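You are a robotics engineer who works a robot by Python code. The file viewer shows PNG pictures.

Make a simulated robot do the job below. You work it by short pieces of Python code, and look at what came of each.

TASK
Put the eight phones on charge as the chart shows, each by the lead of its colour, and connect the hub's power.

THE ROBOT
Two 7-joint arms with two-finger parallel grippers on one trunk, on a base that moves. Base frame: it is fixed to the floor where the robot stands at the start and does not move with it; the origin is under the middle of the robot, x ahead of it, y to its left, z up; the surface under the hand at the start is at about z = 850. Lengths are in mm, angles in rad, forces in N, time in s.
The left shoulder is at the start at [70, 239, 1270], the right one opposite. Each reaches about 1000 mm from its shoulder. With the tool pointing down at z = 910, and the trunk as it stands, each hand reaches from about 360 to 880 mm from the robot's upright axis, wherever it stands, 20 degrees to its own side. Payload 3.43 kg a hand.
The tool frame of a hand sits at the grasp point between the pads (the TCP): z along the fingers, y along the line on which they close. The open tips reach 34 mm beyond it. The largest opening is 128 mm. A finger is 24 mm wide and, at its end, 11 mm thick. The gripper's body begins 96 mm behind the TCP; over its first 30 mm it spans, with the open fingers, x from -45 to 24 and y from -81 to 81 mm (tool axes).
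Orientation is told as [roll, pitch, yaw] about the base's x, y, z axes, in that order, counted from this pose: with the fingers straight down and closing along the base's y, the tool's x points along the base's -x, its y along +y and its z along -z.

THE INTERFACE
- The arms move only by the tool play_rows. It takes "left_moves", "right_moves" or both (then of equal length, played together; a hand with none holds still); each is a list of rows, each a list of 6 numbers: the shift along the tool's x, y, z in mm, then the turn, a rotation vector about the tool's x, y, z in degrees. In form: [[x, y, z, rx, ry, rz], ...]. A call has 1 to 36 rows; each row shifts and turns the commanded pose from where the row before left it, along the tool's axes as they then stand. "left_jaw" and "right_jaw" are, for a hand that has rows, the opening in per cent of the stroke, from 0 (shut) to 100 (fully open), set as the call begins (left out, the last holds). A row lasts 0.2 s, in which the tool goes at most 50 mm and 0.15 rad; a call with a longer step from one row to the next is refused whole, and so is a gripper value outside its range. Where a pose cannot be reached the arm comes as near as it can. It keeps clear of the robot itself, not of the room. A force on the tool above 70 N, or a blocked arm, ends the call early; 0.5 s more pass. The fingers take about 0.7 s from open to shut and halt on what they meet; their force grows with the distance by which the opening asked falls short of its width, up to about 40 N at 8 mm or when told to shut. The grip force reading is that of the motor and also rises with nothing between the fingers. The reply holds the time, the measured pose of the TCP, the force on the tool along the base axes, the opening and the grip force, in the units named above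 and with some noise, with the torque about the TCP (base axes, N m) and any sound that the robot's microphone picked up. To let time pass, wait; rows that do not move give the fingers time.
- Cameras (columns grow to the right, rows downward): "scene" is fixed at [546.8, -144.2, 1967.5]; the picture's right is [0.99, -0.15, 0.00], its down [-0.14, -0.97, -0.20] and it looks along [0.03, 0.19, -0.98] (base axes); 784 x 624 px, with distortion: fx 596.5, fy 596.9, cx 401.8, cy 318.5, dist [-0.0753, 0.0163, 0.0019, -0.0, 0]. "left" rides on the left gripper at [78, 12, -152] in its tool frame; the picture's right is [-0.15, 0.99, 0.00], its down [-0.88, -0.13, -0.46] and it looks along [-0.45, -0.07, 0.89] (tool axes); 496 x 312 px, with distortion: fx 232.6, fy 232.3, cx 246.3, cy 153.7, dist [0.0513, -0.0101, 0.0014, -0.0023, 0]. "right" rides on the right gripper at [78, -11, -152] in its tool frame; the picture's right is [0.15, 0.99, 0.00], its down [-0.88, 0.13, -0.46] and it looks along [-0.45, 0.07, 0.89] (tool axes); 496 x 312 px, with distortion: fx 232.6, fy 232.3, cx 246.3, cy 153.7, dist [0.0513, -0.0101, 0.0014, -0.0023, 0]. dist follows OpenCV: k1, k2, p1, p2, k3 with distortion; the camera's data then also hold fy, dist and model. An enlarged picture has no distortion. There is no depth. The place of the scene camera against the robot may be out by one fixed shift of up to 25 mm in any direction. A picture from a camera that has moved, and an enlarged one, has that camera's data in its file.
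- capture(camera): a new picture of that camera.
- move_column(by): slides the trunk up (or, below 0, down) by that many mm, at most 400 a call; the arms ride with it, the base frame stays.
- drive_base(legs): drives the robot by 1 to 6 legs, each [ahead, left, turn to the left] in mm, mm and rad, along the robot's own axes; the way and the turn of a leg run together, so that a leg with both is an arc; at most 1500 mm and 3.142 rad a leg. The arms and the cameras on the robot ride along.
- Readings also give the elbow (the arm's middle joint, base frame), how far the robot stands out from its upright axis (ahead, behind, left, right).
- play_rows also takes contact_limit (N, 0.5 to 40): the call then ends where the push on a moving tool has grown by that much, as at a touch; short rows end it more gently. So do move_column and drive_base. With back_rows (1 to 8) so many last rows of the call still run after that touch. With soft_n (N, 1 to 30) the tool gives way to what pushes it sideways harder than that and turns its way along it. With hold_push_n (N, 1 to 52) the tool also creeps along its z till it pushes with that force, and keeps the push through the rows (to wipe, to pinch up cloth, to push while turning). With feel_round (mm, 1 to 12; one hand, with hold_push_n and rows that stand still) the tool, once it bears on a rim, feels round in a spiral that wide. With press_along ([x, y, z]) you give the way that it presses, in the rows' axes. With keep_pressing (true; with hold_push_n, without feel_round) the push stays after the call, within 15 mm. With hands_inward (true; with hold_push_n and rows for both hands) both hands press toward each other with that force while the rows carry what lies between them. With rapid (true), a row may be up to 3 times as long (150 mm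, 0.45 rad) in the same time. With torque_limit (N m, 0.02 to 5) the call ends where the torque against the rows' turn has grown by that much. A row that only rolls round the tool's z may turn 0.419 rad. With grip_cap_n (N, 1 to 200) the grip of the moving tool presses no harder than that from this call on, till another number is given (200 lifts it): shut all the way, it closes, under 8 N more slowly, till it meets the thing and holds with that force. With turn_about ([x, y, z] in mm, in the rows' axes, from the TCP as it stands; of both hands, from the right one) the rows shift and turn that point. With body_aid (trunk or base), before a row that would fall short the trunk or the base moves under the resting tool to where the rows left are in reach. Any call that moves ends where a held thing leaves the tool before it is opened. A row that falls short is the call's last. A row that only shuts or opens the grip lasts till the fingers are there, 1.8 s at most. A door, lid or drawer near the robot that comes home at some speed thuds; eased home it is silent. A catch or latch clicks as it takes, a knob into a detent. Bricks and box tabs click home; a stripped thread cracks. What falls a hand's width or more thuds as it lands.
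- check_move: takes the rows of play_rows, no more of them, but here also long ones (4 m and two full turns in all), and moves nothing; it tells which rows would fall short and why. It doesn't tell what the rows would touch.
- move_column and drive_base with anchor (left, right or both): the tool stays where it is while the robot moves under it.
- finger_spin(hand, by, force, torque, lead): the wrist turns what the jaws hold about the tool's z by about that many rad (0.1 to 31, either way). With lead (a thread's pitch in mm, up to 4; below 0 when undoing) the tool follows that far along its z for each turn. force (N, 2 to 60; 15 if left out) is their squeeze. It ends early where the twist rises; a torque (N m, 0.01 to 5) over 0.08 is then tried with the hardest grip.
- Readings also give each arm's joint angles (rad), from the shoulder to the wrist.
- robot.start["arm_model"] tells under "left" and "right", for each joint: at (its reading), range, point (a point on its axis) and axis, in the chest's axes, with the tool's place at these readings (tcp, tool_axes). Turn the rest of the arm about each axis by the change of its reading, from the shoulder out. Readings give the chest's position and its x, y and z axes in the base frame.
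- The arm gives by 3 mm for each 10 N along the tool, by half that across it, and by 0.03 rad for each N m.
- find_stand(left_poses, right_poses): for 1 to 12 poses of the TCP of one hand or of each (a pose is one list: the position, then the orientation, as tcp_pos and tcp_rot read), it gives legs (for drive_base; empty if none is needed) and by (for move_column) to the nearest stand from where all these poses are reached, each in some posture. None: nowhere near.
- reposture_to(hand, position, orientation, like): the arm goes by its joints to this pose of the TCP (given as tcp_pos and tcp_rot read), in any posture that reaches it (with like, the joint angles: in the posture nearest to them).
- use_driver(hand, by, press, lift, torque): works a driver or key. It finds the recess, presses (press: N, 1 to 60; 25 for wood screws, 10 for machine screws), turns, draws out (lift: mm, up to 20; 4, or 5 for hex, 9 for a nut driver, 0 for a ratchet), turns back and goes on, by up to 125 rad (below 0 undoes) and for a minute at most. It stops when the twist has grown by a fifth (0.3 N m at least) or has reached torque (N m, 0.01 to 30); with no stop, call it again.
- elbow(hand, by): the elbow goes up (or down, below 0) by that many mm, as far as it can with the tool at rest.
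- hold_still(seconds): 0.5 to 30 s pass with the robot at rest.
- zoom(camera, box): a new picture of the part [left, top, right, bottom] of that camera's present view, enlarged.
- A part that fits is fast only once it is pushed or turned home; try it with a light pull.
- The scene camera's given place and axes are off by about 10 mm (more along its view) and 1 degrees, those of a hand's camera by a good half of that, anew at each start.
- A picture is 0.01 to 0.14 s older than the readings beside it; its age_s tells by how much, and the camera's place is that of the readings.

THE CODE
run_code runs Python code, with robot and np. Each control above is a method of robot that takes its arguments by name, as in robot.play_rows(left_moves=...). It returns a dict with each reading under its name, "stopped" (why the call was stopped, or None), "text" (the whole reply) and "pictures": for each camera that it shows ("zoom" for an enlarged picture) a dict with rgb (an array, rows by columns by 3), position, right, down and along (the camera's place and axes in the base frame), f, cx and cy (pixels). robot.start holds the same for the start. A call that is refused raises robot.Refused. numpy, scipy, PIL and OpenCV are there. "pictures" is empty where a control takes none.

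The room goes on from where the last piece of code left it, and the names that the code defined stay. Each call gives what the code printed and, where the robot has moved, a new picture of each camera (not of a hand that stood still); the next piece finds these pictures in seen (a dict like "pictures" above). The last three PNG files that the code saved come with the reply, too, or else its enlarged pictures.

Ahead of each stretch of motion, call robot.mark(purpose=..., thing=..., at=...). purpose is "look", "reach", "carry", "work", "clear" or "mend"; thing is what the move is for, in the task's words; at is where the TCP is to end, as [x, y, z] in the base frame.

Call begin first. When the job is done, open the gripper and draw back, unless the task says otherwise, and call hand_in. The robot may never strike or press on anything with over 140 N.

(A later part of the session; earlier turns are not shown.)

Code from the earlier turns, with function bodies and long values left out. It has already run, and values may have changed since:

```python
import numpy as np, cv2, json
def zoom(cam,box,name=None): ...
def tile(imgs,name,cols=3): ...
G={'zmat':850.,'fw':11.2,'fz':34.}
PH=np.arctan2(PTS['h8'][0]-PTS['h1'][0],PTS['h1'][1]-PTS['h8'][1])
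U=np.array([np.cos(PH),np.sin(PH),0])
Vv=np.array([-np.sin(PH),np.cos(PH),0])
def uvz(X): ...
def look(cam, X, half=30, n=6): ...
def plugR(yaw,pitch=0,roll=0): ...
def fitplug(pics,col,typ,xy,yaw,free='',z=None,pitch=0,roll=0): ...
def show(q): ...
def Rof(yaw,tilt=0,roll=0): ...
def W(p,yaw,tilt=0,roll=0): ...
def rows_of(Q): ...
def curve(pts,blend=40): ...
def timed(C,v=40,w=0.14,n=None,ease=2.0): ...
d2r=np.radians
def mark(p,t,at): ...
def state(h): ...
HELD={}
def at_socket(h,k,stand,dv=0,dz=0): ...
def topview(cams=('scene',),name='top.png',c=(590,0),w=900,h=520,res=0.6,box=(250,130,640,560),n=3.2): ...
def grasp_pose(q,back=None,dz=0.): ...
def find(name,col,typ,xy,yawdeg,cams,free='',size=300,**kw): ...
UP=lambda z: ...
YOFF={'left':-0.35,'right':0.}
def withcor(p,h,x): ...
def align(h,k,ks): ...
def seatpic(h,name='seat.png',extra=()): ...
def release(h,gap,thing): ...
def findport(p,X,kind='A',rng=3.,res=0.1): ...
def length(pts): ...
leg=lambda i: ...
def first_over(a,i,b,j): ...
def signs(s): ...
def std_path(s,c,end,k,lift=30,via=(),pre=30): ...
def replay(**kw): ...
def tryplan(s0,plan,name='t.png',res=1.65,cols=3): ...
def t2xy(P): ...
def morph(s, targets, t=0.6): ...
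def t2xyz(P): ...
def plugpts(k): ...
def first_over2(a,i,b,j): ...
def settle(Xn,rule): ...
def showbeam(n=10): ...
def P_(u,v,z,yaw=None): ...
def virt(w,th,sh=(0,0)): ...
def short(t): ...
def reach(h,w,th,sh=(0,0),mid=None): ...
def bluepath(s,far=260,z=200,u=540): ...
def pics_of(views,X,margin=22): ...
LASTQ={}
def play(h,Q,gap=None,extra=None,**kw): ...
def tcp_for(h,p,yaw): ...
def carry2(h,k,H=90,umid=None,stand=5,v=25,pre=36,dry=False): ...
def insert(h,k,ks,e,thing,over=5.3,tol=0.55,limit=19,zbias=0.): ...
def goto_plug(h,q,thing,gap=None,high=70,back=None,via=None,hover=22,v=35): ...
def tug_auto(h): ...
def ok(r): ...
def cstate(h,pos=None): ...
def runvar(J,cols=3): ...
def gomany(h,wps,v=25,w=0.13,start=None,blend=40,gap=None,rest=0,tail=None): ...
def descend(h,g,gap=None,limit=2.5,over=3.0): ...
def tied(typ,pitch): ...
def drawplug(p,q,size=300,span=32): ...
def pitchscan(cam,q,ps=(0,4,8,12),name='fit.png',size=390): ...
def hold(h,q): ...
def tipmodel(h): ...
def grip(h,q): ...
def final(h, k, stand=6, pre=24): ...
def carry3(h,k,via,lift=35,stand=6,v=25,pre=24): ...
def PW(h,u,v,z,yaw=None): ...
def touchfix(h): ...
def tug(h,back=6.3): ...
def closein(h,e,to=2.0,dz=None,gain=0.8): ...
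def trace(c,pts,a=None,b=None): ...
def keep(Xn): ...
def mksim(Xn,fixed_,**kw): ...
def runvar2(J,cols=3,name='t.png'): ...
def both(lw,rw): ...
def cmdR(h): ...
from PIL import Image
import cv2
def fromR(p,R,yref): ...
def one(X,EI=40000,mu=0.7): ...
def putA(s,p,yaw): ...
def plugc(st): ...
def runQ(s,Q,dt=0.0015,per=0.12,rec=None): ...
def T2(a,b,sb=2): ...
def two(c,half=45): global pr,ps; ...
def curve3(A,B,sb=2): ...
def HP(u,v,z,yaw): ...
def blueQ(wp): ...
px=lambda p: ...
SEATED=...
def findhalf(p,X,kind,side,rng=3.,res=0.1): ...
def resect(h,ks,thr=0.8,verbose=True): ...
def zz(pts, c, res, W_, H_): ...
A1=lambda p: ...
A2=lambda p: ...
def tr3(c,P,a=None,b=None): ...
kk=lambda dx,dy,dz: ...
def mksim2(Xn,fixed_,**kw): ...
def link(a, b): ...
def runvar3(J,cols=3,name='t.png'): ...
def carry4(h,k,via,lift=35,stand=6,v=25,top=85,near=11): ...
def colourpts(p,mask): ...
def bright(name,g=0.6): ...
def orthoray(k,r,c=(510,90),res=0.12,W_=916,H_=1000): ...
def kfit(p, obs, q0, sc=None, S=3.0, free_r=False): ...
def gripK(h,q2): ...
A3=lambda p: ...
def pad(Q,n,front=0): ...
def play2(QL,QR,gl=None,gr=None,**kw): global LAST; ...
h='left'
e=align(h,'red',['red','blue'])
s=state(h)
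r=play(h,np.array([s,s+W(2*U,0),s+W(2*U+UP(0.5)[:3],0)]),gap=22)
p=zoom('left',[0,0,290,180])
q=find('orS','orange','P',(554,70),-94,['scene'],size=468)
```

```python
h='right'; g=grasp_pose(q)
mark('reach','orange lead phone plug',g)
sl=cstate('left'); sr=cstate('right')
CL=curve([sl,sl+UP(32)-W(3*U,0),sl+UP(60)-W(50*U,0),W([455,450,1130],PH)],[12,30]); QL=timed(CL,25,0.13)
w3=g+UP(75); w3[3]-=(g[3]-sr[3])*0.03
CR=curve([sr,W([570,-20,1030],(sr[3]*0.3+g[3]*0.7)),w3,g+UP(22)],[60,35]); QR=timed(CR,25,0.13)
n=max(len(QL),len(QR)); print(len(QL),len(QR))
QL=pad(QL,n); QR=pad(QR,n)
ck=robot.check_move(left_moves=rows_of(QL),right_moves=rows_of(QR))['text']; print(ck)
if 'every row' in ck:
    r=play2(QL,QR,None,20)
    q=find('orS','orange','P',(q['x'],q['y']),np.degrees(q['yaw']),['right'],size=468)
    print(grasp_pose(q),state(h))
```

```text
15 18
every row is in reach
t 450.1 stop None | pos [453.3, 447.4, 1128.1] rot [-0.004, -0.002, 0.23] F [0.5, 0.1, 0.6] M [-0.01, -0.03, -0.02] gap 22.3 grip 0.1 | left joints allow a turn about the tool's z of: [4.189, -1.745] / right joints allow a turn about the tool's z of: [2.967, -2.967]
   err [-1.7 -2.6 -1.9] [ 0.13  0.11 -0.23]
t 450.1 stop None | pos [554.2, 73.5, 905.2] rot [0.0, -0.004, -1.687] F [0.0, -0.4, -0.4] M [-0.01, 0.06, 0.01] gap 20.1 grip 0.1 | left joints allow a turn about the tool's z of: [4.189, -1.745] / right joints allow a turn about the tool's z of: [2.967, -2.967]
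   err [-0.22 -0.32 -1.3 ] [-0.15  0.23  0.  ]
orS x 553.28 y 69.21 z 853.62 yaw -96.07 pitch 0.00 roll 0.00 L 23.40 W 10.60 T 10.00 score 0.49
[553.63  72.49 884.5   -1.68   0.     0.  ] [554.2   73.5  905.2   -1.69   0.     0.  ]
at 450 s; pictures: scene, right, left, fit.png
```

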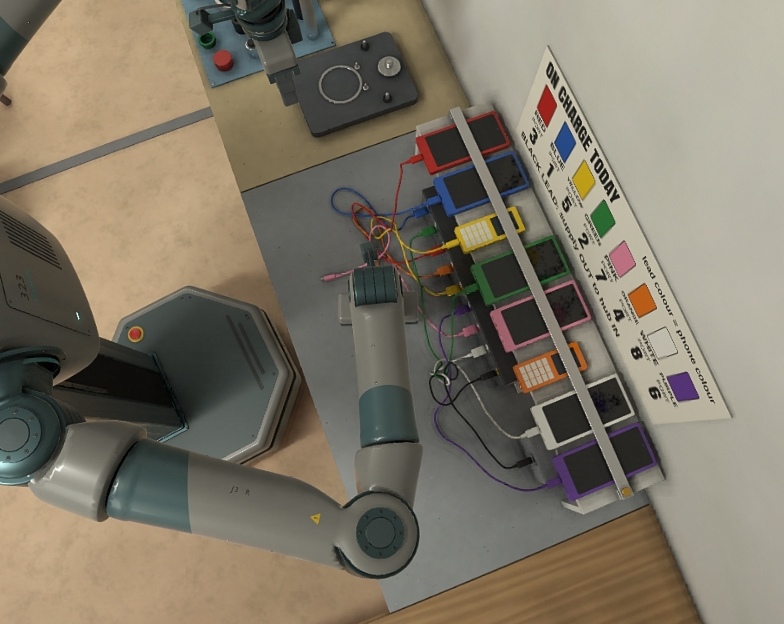

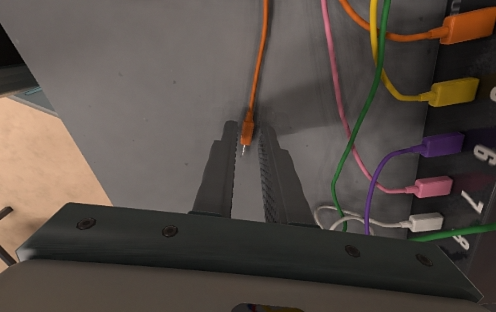

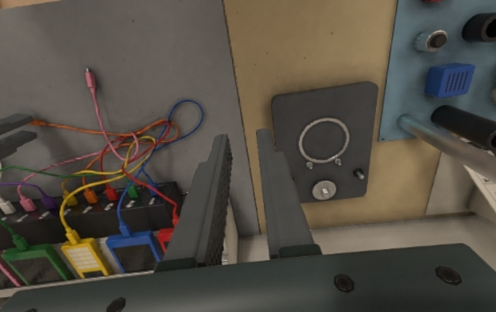

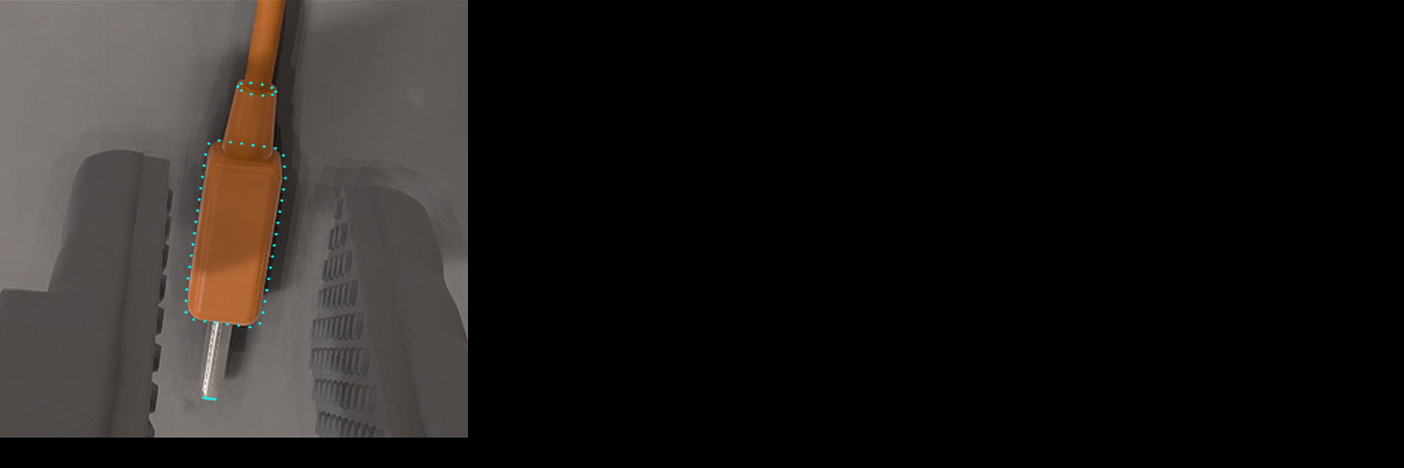

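```python
g=grasp_pose(q)
r=descend(h,g,over=2.0)
grip(h,q)
if r['stopped']: touchfix(h)
print(HELD[h]['c'])
def big(cam,box,name='x.png',f=2.5):
    p=zoom(cam,box); Image.fromarray(np.clip(255*(cv2.resize(p['rgb'],None,fx=f,fy=f,interpolation=cv2.INTER_CUBIC)/255.)**0.75,0,255).astype(np.uint8)).save(name)
big('left',[30,60,215,200])
```

```text
t 453.3 stop stopped in row 10 (right hand): the force on the tool changed by as much as was asked; the commanded pose now lies on the row's line, as far along as the tool got | pos [554.7, 72.5, 885.0] rot [0.0, -0.004, -1.677] F [0.0, -0.3, 0.3] M [0.03, 0.0, 0.0] gap 20.1 grip 0.2 | right joints allow a turn about the tool's z of: [2.967, -3.142] / stopped in row 10 (right hand): the force on the tool changed by as much as was asked; the commanded pose now lies on the row's line, as far along as the tool got
   err [1.07 0.01 2.45] [-0.02  0.23  0.  ]
before grip x 554.23 y 68.54 z 853.62 yaw -95.96 pitch 0.00 roll 0.00 L 23.40 W 10.60 T 10.00 score 0.49 in tool [-3.87 -0.05 31.39]
t 453.9 stop None | pos [554.8, 72.3, 885.0] rot [-0.003, -0.004, -1.678] F [0.2, -0.2, -0.2] M [0.03, 0.01, 0.02] gap 8.7 grip 40.2 | right joints allow a turn about the tool's z of: [2.967, -3.142] / right_mean force: [0.16, -0.22, 0.24]
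touch fix -0.6000000000000227
[-3.61 -0.1  30.79]
at 454 s; pictures: scene, right, fit.png, x.png
```

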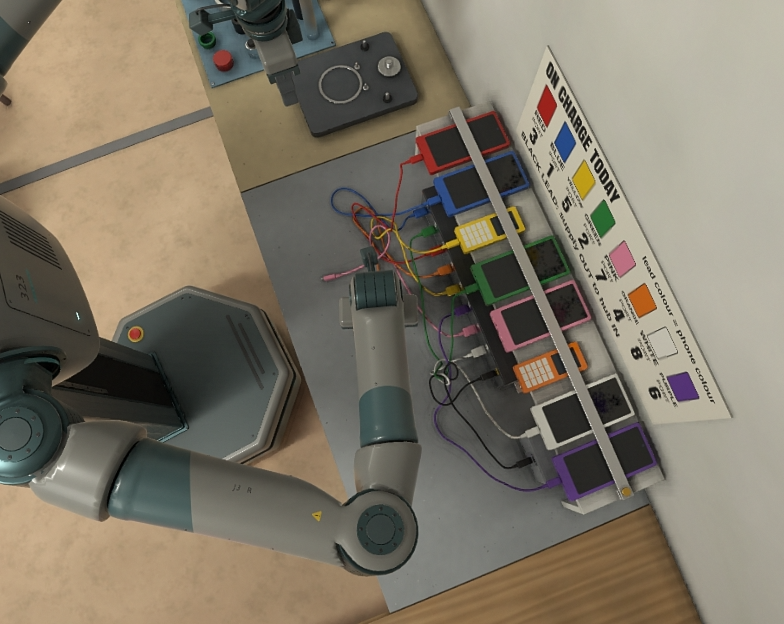

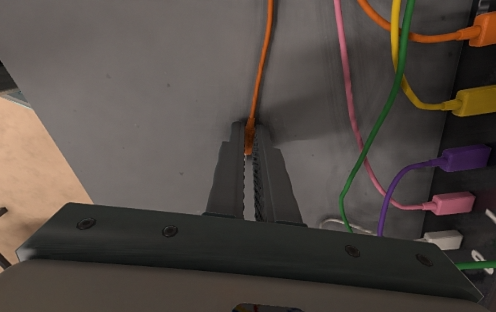

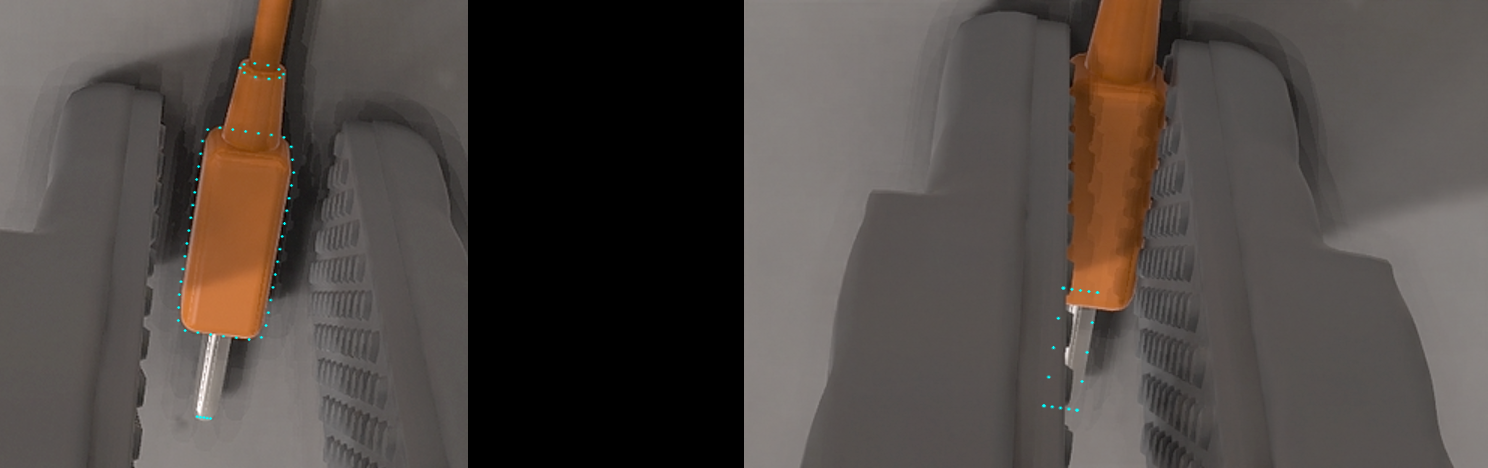

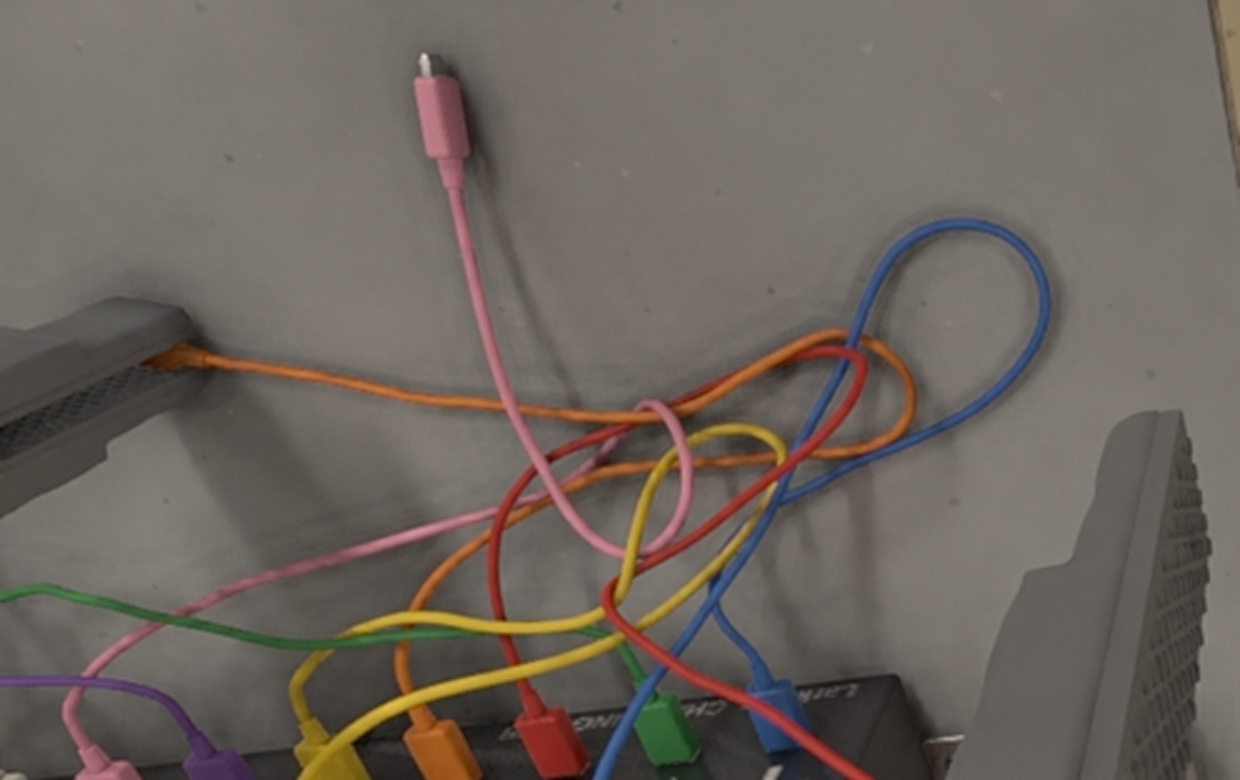

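```python
mark('carry','orange lead phone plug',at_socket(h,'orange',6))
s=cstate(h)
C=curve([s,s+UP(22)-W(8*Vv,0),PW(h,560,-140,50,-85),PW(h,575,-205,90,-60)],[15,50]); Q=timed(C,9,0.06); print(len(Q))
print(robot.check_move(right_moves=rows_of(Q))['text'])
r=play(h,Q,contact_limit=3)
print(uvz(np.array(r[h+'_force'])))
big('left',[0,40,215,210])
topview(c=(600,110),w=560,h=330,res=0.4,box=(300,170,500,440),n=5)
```

```text
23
every row is in reach
t 462.4 stop None | pos [603.6, -67.1, 968.8] rot [0.0, -0.001, -1.046] F [0.1, -0.6, 0.4] M [0.02, 0.0, 0.03] gap 8.7 grip 40.0 | right joints allow a turn about the tool's z of: [3.84, -2.094]
   err [-1.06 -0.5  -0.6 ] [ 0.07 -0.17  0.  ]
[-0.04 -0.61  0.4 ]
at 462 s; pictures: scene, right, x.png, top.png
```

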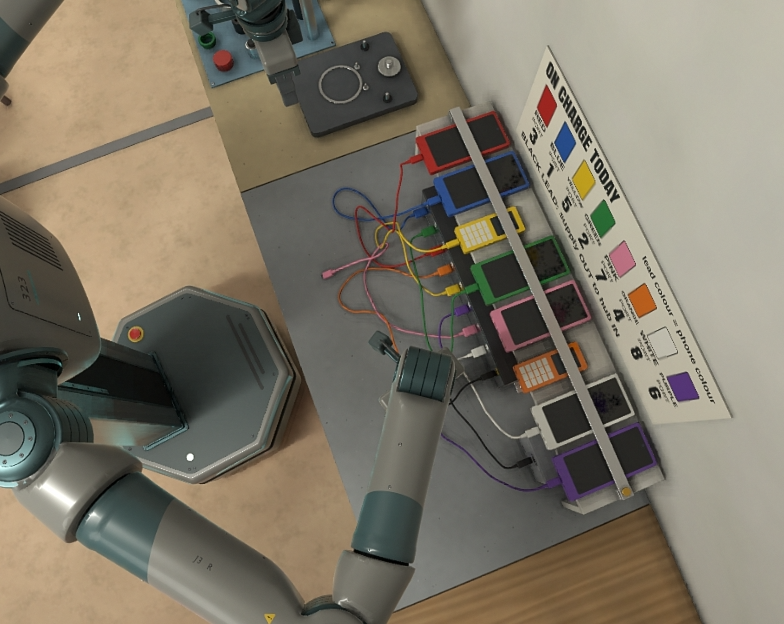

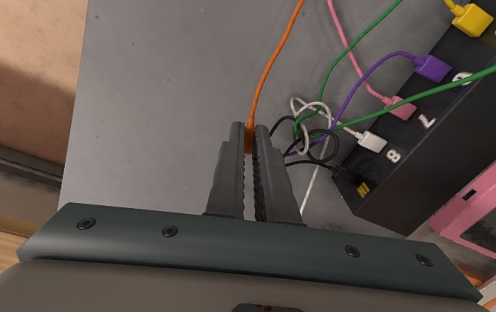

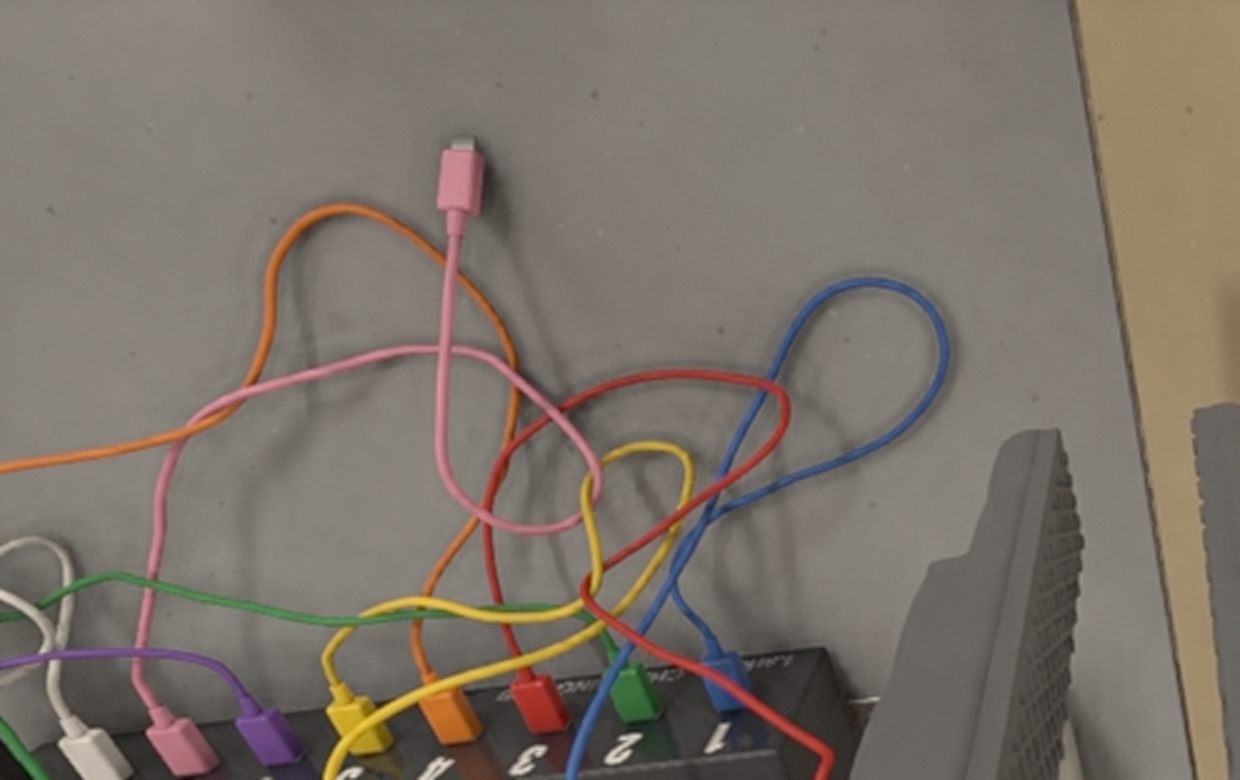

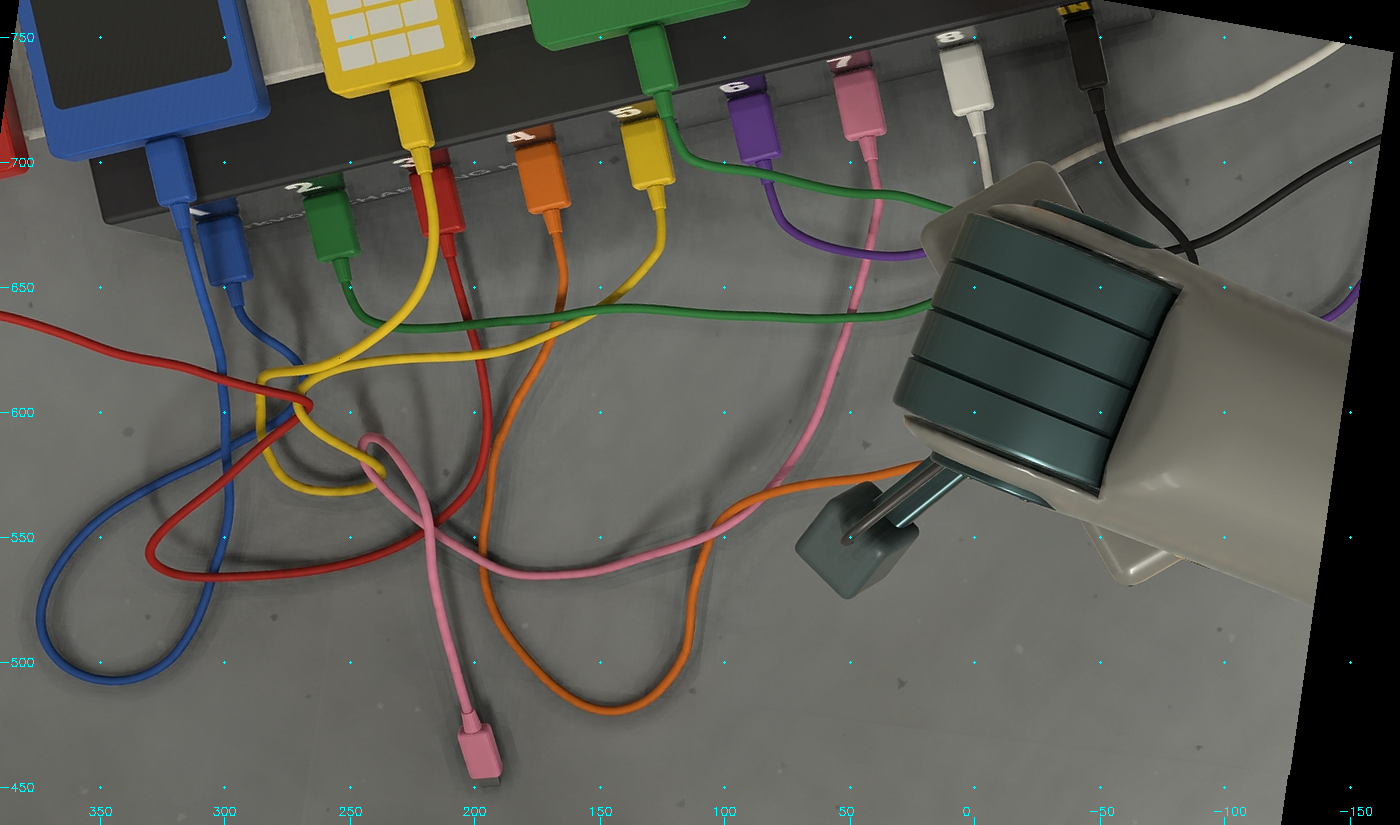

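```python
k='orange'
r=gomany(h,[PW(h,615,-238,150,-15),at_socket(h,k,45,dz=6),at_socket(h,k,24)],v=18,start=LASTQ[h],blend=[50,18],tail=final(h,k,6,24))
print(uvz(np.array(r[h+'_force'])))
if r is not None and r['stopped'] is None:
    e=align(h,'orange',['orange','pink','white','green'])
```

```text
t 466.2 stop None | pos [736.7, -80.1, 1010.3] rot [-0.003, -0.007, 0.222] F [0.6, 0.0, -0.6] M [0.02, 0.01, -0.02] gap 8.7 grip 39.9 | right joints allow a turn about the tool's z of: [5.411, -0.349]
   err [-0.63 -0.73 -0.33] [-0.33  0.17 -0.17]
[ 0.58 -0.14 -0.6 ]
  port orange [-0.  -0.6  1.6] 0.47
  port pink [-0.   -1.1   1.55] 0.95
  plug white [ 0.59 -0.71  0.  ] yaw -1.0 score 0.49
  plug green [ 0.57 -0.62  0.  ] yaw 2.1 score 0.35
resect ['pink', 'white', 'green'] shift [-0.54  0.41 -0.33] rot [0.06 0.05 0.07] res [-0.6 -1.5  0.4  0.7  0.7  1.6]
tip-socket [-7.25 -0.34 -0.59] raw [-6.69 -0.83 -0.24] lift 125.29999999999995 yaw,tilt,roll err [-0.33  0.17 -0.17]
at 466 s; pictures: scene, right, align.png
```

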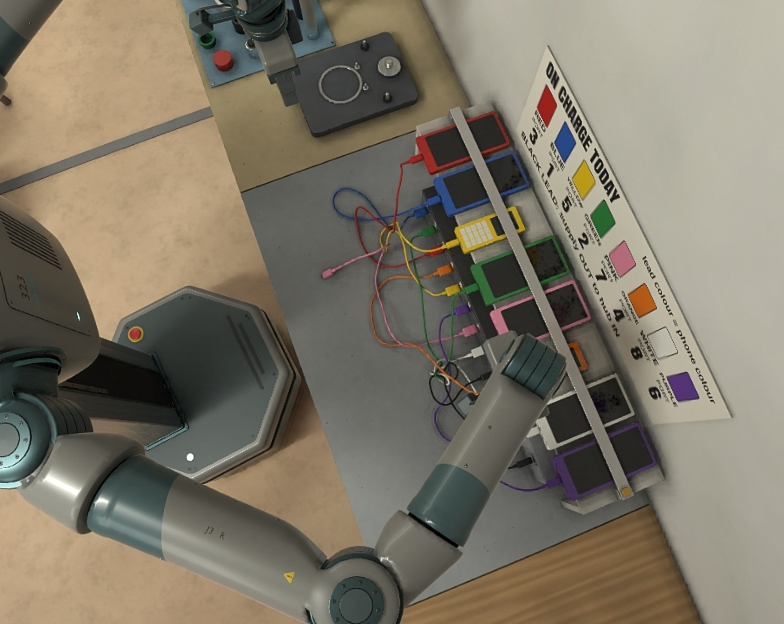

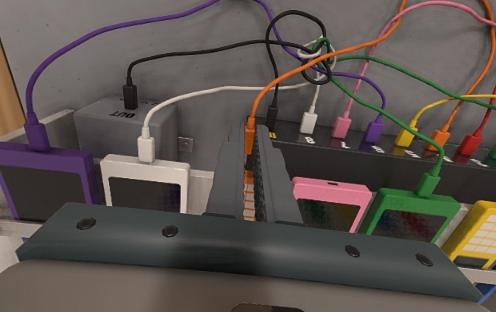

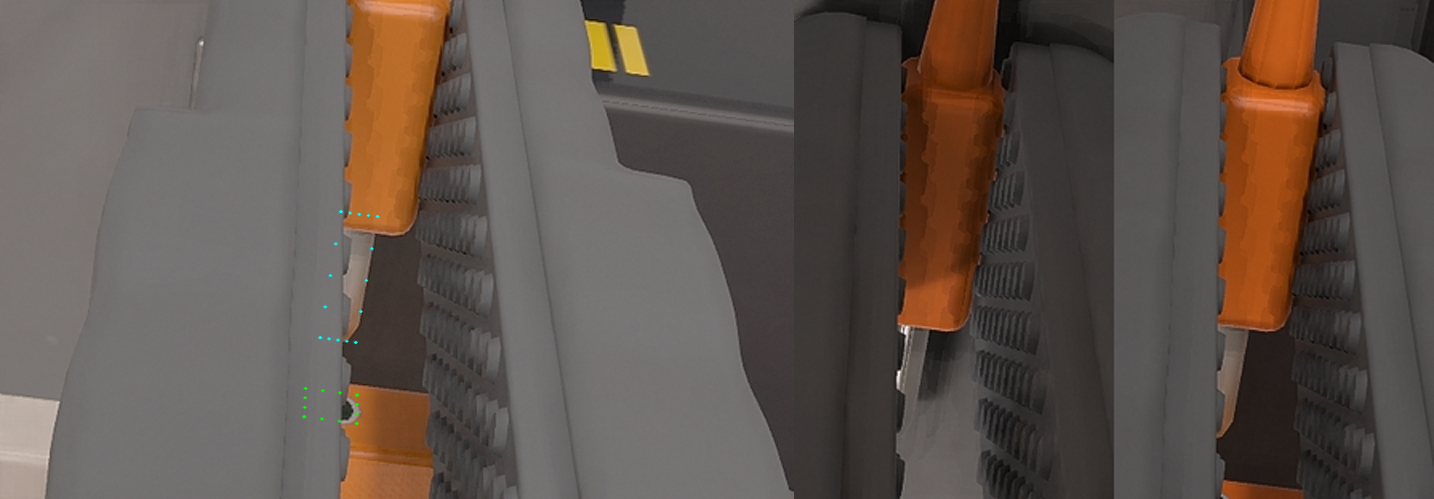

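```python
r=insert(h,'orange',['pink','white','green'],e,'orange lead phone plug',over=6.5,tol=0.9)
if ok(r): tug_auto(h)
```

```text
t 470.4 stop None | pos [758.6, -74.8, 1011.3] rot [-0.002, 0.01, 0.231] F [-14.8, -3.9, -0.9] M [-0.1, 0.35, -0.04] gap 8.7 grip 40.0 | right joints allow a turn about the tool's z of: [5.585, -0.349] / heard: snap
   err [-5.05 -1.3   0.41] [ 0.52 -0.97  0.06]
   moved [22.53  0.22  1.  ] F [-15.3   -0.46  -0.9 ]
t 471.6 stop None | pos [758.1, -74.8, 1010.9] rot [-0.004, -0.008, 0.227] F [2.2, -2.3, -1.7] M [-0.07, -0.05, -0.09] gap 8.7 grip 40.4 | right joints allow a turn about the tool's z of: [5.585, -0.349] / right_mean force: [1.78, -2.19, -1.32]
   err [ 7.29  1.81 -0.4 ] [-0.23  1.03 -0.11]
   moved [-0.49  0.11 -0.4 ] pull [ 1.24 -2.54 -1.32]
at 472 s; pictures: scene, right, seat.png
```

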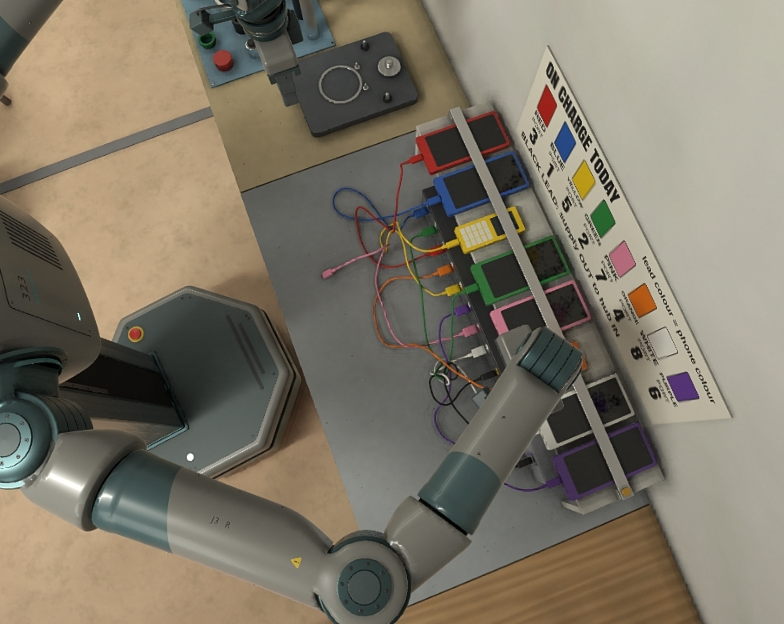

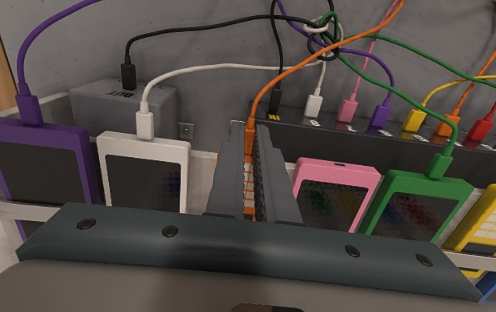

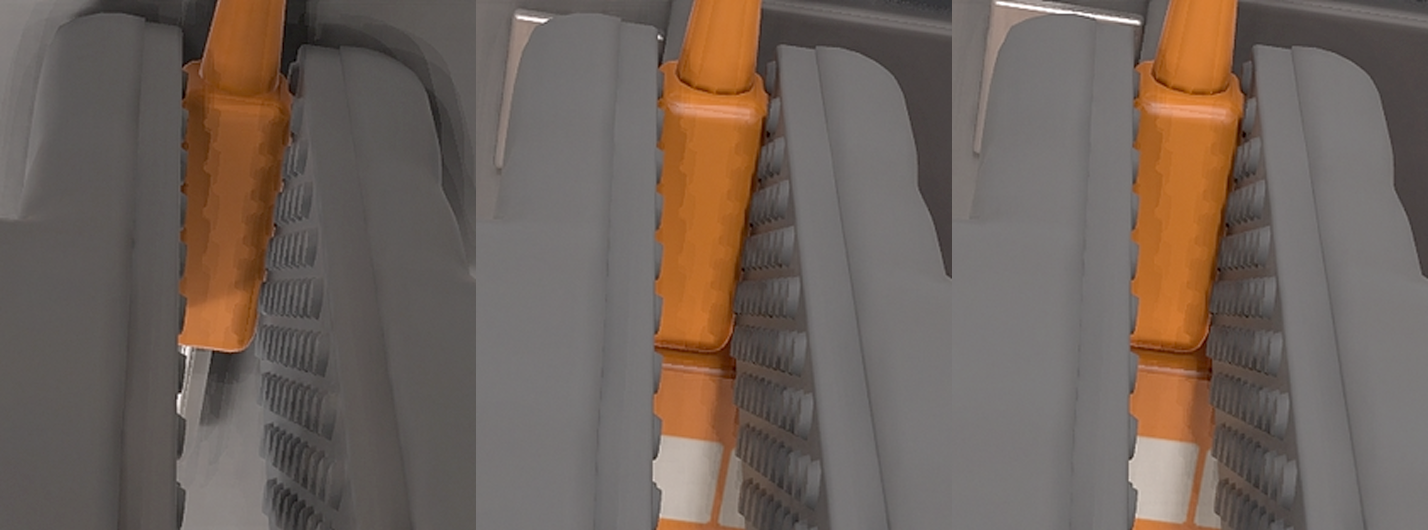

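```python
SEATED['orange']=('orange','P')
topview(c=(570,160),w=400,h=300,res=0.3,box=(300,170,480,390),n=6)
big('left',[60,60,185,180],f=2.4)
pics=[look('scene',[465,195,855],half=25),look('left',[465,195,855],half=25)]
best=None
for rl in (-30,0,30):
    f=fitplug(pics,'pink','C',(465,196),d2r(-168),'z pitch roll',z=856,pitch=d2r(15),roll=d2r(rl)); print(show(f))
    if best is None or f['score']>best['score']: best=f
q=best
tile([drawplug(p,q,468) for p in pics],'fit.png',3)
```

```text
x 464.20 y 195.57 z 861.13 yaw -171.70 pitch 35.90 roll 7.65 L 23.70 W 12.30 T 6.80 score 0.36
x 464.18 y 195.57 z 861.14 yaw -171.56 pitch 36.11 roll 7.93 L 23.70 W 12.30 T 6.80 score 0.36
x 464.19 y 195.57 z 861.13 yaw -171.70 pitch 35.92 roll 7.67 L 23.70 W 12.30 T 6.80 score 0.36
at 472 s; pictures: top.png, x.png, fit.png
```

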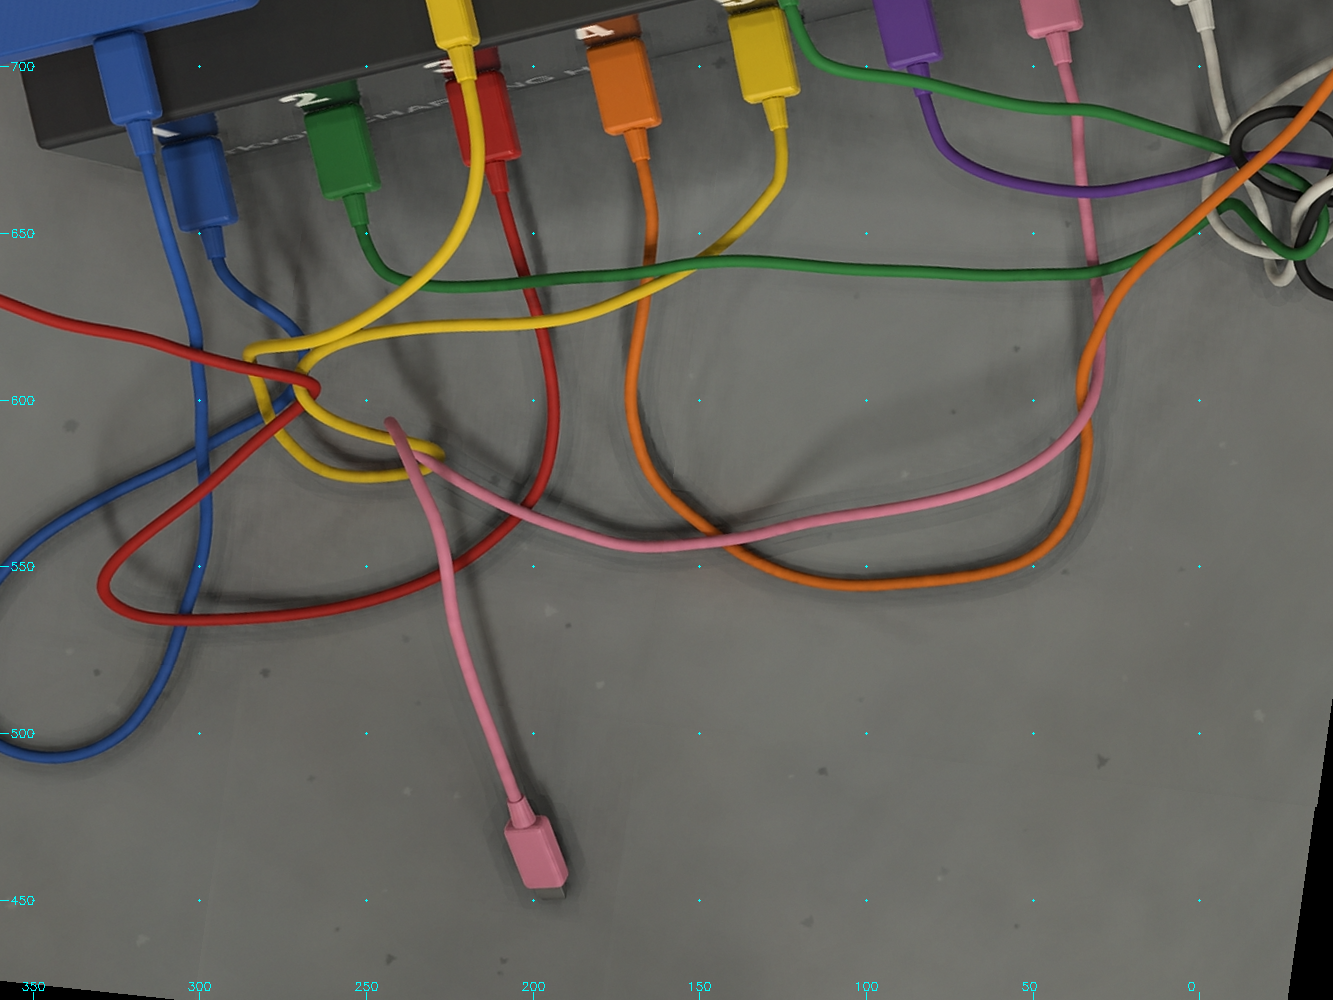

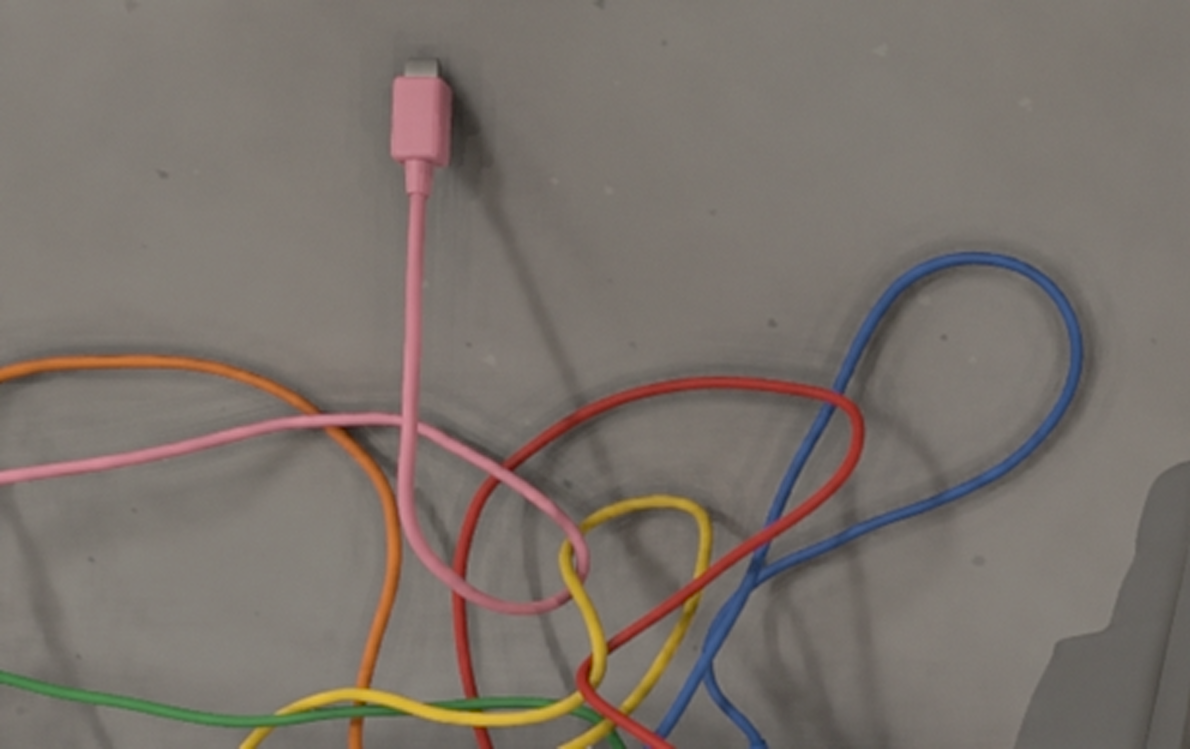

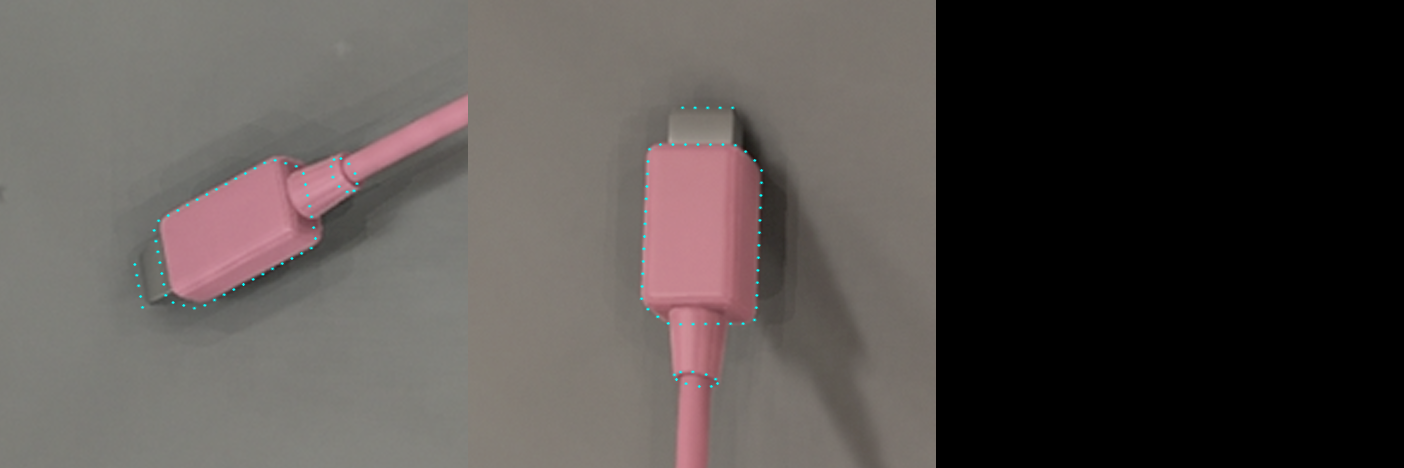

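```python
def tilt_pose(q,back=3.2,depth=31.3,stand=0.,roll=None):
    rl=q['roll'] if roll is None else roll
    Rp=plugR(q['yaw'],q['pitch'],rl); R=Rof(q['yaw'],-q['pitch'],rl)
    assert np.allclose(R[:,0],-Rp[:,0],atol=1e-6) and np.allclose(R[:,1],Rp[:,1],atol=1e-6)
    t=np.array([q['x'],q['y'],q['z']])-R@np.array([-back,YOFF['right'],depth+stand])
    return np.r_[t,q['yaw'],-q['pitch'],rl]
g=tilt_pose(q); print(g)
R=Rof(*g[3:])
print('lowest finger corner',min((g[:3]+R@np.array([sx*12,sy*y,34]))[2] for sx in(-1,1) for sy in(-1,1) for y in (6,22))-G['zmat'])
s=cstate(h)
w1=s+UP(32)-W(3*U,0); w2=s+UP(55)-W(55*U,0); w2[3]+=(g[3]-s[3])*0.12
w3=W([540,80,1050],s[3]+(g[3]-s[3])*0.7,g[4]*0.45,g[5]*0.5)
w4=tilt_pose(q,stand=85); w5=tilt_pose(q,stand=28)
C=curve([s,w1,w2,w3,w4,w5],[12,30,60,35]); Q=timed(C,32,0.135); print(len(Q))
print(robot.check_move(right_moves=rows_of(np.vstack([Q,g])))['text'])
```

```text
[448.17 197.34 888.15  -3.    -0.63   0.13]
lowest finger corner 2.8230578814306
30
every row is in reach
at 472 s; pictures: scene
```

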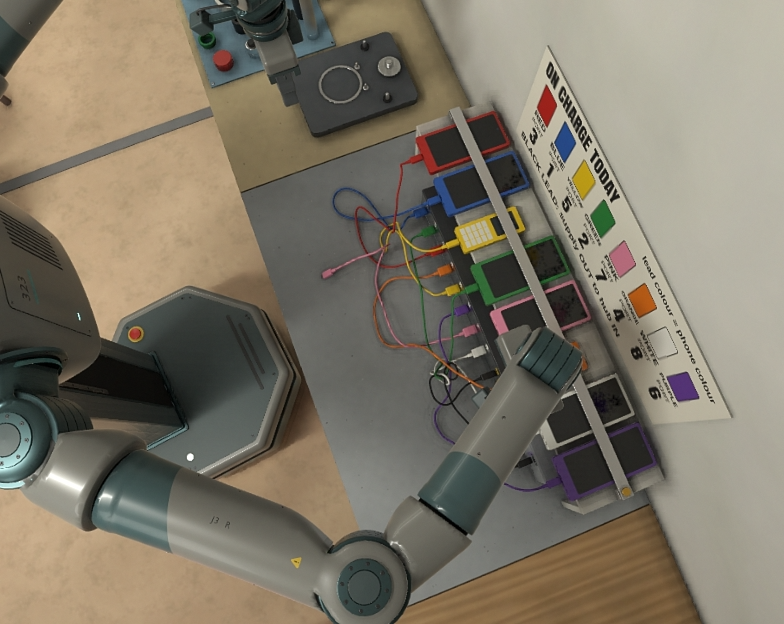

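```python
mark('clear','orange lead phone plug',state(h)+UP(30))
play(h,[[-0.8,0,0.0,0,0,0],[0]*6],gap=22)
mark('reach','pink lead phone plug',g)
s=cstate(h)
w1=s+UP(32)-W(3*U,0); w2=s+UP(55)-W(55*U,0); w2[3]+=(g[3]-s[3])*0.12
r=gomany(h,[w1,w2,w3,w4,w5],v=32,w=0.135,blend=[12,30,60,35])
X=[q['x'],q['y'],q['z']]
pics=[look(c,X,half=25) for c in ('right','left','scene')]
tile([drawplug(p,q,468) for p in pics],'fit.png',3)
```

```text
t 472.4 stop None | pos [756.5, -74.4, 1012.3] rot [-0.002, -0.008, 0.227] F [-0.6, 0.1, -0.2] M [0.02, -0.01, 0.03] gap 21.5 grip 0.1 | right joints allow a turn about the tool's z of: [5.585, -0.349]
t 479.5 stop None | pos [432.4, 199.1, 907.8] rot [0.138, 0.631, -2.996] F [1.0, 1.0, 0.7] M [0.0, 0.02, 0.04] gap 21.5 grip 0.0 | right joints allow a turn about the tool's z of: [0.698, -5.934]
   err [ 0.87  0.42 -2.83] [ 0.04 -0.26  0.26]
at 479 s; pictures: scene, right, fit.png
```

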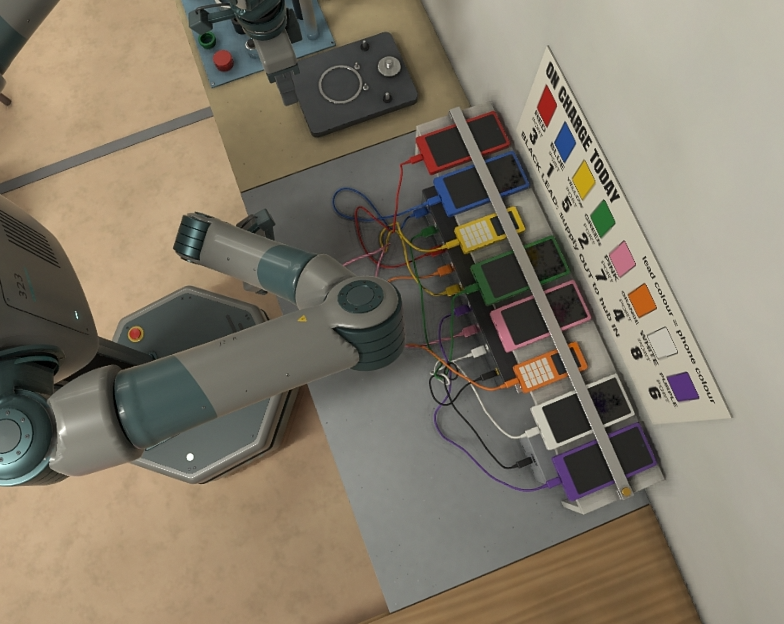

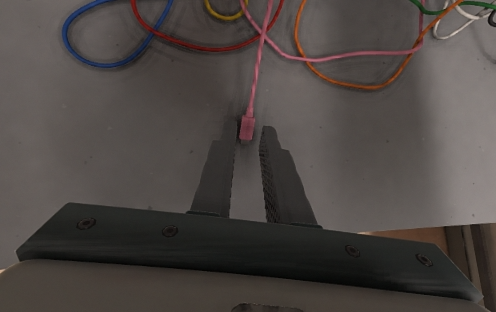

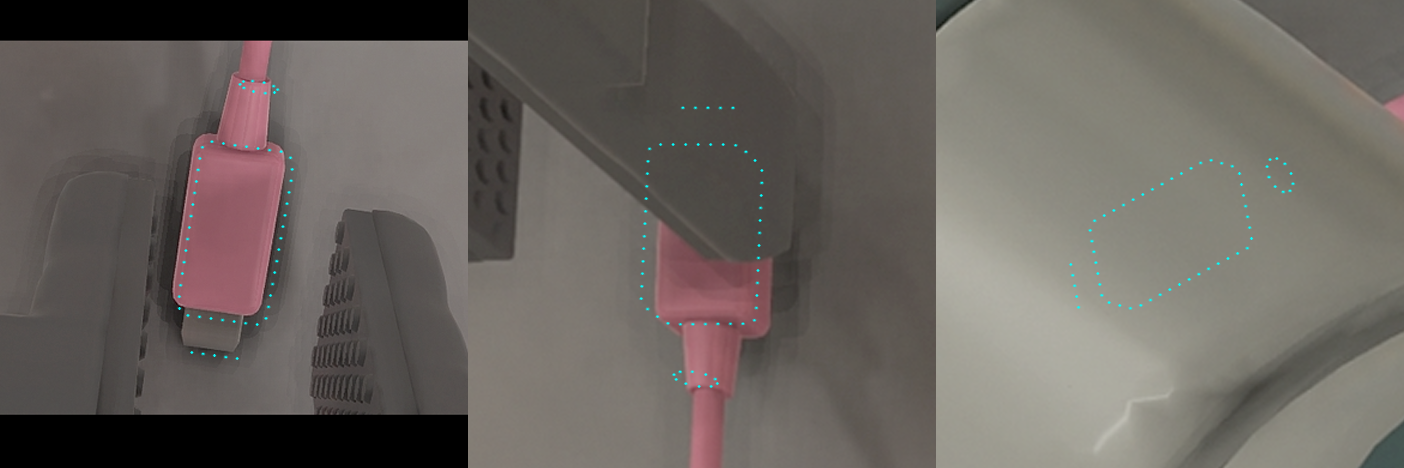

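```python
q0=dict(q)
def ztip(pitch,roll): return G['zmat']+18.45*np.sin(pitch)+(0.6+0.6*np.cos(pitch))*1.0+3.0*abs(np.sin(roll))*np.cos(pitch)-0.3
pr=[look('right',X,half=24) for _ in range(3)]
print([np.round(p['position'],1) for p in pr])
for pit in (28,32,36,40,44):
    for rl in (0,7):
        f=fitplug(pr[:2],'pink','C',(q0['x'],q0['y']),q0['yaw'],z=ztip(d2r(pit),d2r(rl)),pitch=d2r(pit),roll=d2r(rl)); print(show(f),round(f['score'],4))
f=fitplug(pr,'pink','C',(q0['x'],q0['y']),q0['yaw'],'z pitch roll',z=860.5,pitch=d2r(36),roll=d2r(5)); print('free',show(f),round(f['score'],4))
p=pr[0]; im=np.clip(255*(cv2.resize(p['rgb'],None,fx=2,fy=2,interpolation=cv2.INTER_CUBIC)/255.)**0.7,0,255).astype(np.uint8)
tile([drawplug(p,f,624),im],'fit.png',2)
```

```text
[array([ 401.4,  230.8, 1079. ]), array([ 401.4,  230.8, 1079. ]), array([ 401.4,  230.8, 1079. ])]
x 466.05 y 196.24 z 858.11 yaw -173.30 pitch 28.00 roll 0.00 L 23.70 W 12.30 T 6.80 score 0.46 0.4629
x 465.95 y 196.26 z 858.44 yaw -172.71 pitch 28.00 roll 7.00 L 23.70 W 12.30 T 6.80 score 0.41 0.408
x 465.70 y 196.41 z 859.21 yaw -172.55 pitch 32.00 roll 0.00 L 23.70 W 12.30 T 6.80 score 0.47 0.4729
x 465.61 y 196.45 z 859.52 yaw -171.84 pitch 32.00 roll 7.00 L 23.70 W 12.30 T 6.80 score 0.43 0.4279
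x 465.34 y 196.57 z 860.25 yaw -171.70 pitch 36.00 roll 0.00 L 23.70 W 12.30 T 6.80 score 0.48 0.4771
x 465.25 y 196.63 z 860.55 yaw -171.11 pitch 36.00 roll 7.00 L 23.70 W 12.30 T 6.80 score 0.45 0.446
x 464.95 y 196.72 z 861.24 yaw -170.81 pitch 40.00 roll 0.00 L 23.70 W 12.30 T 6.80 score 0.47 0.4724
x 464.86 y 196.77 z 861.52 yaw -170.23 pitch 40.00 roll 7.00 L 23.70 W 12.30 T 6.80 score 0.46 0.4576
x 464.51 y 196.85 z 862.17 yaw -169.74 pitch 44.00 roll 0.00 L 23.70 W 12.30 T 6.80 score 0.46 0.4559
x 464.41 y 196.90 z 862.43 yaw -169.35 pitch 44.00 roll 7.00 L 23.70 W 12.30 T 6.80 score 0.46 0.4559
free x 465.65 y 196.49 z 859.76 yaw -173.99 pitch 24.81 roll -5.78 L 23.70 W 12.30 T 6.80 score 0.49 0.4853
at 479 s; pictures: fit.png
```

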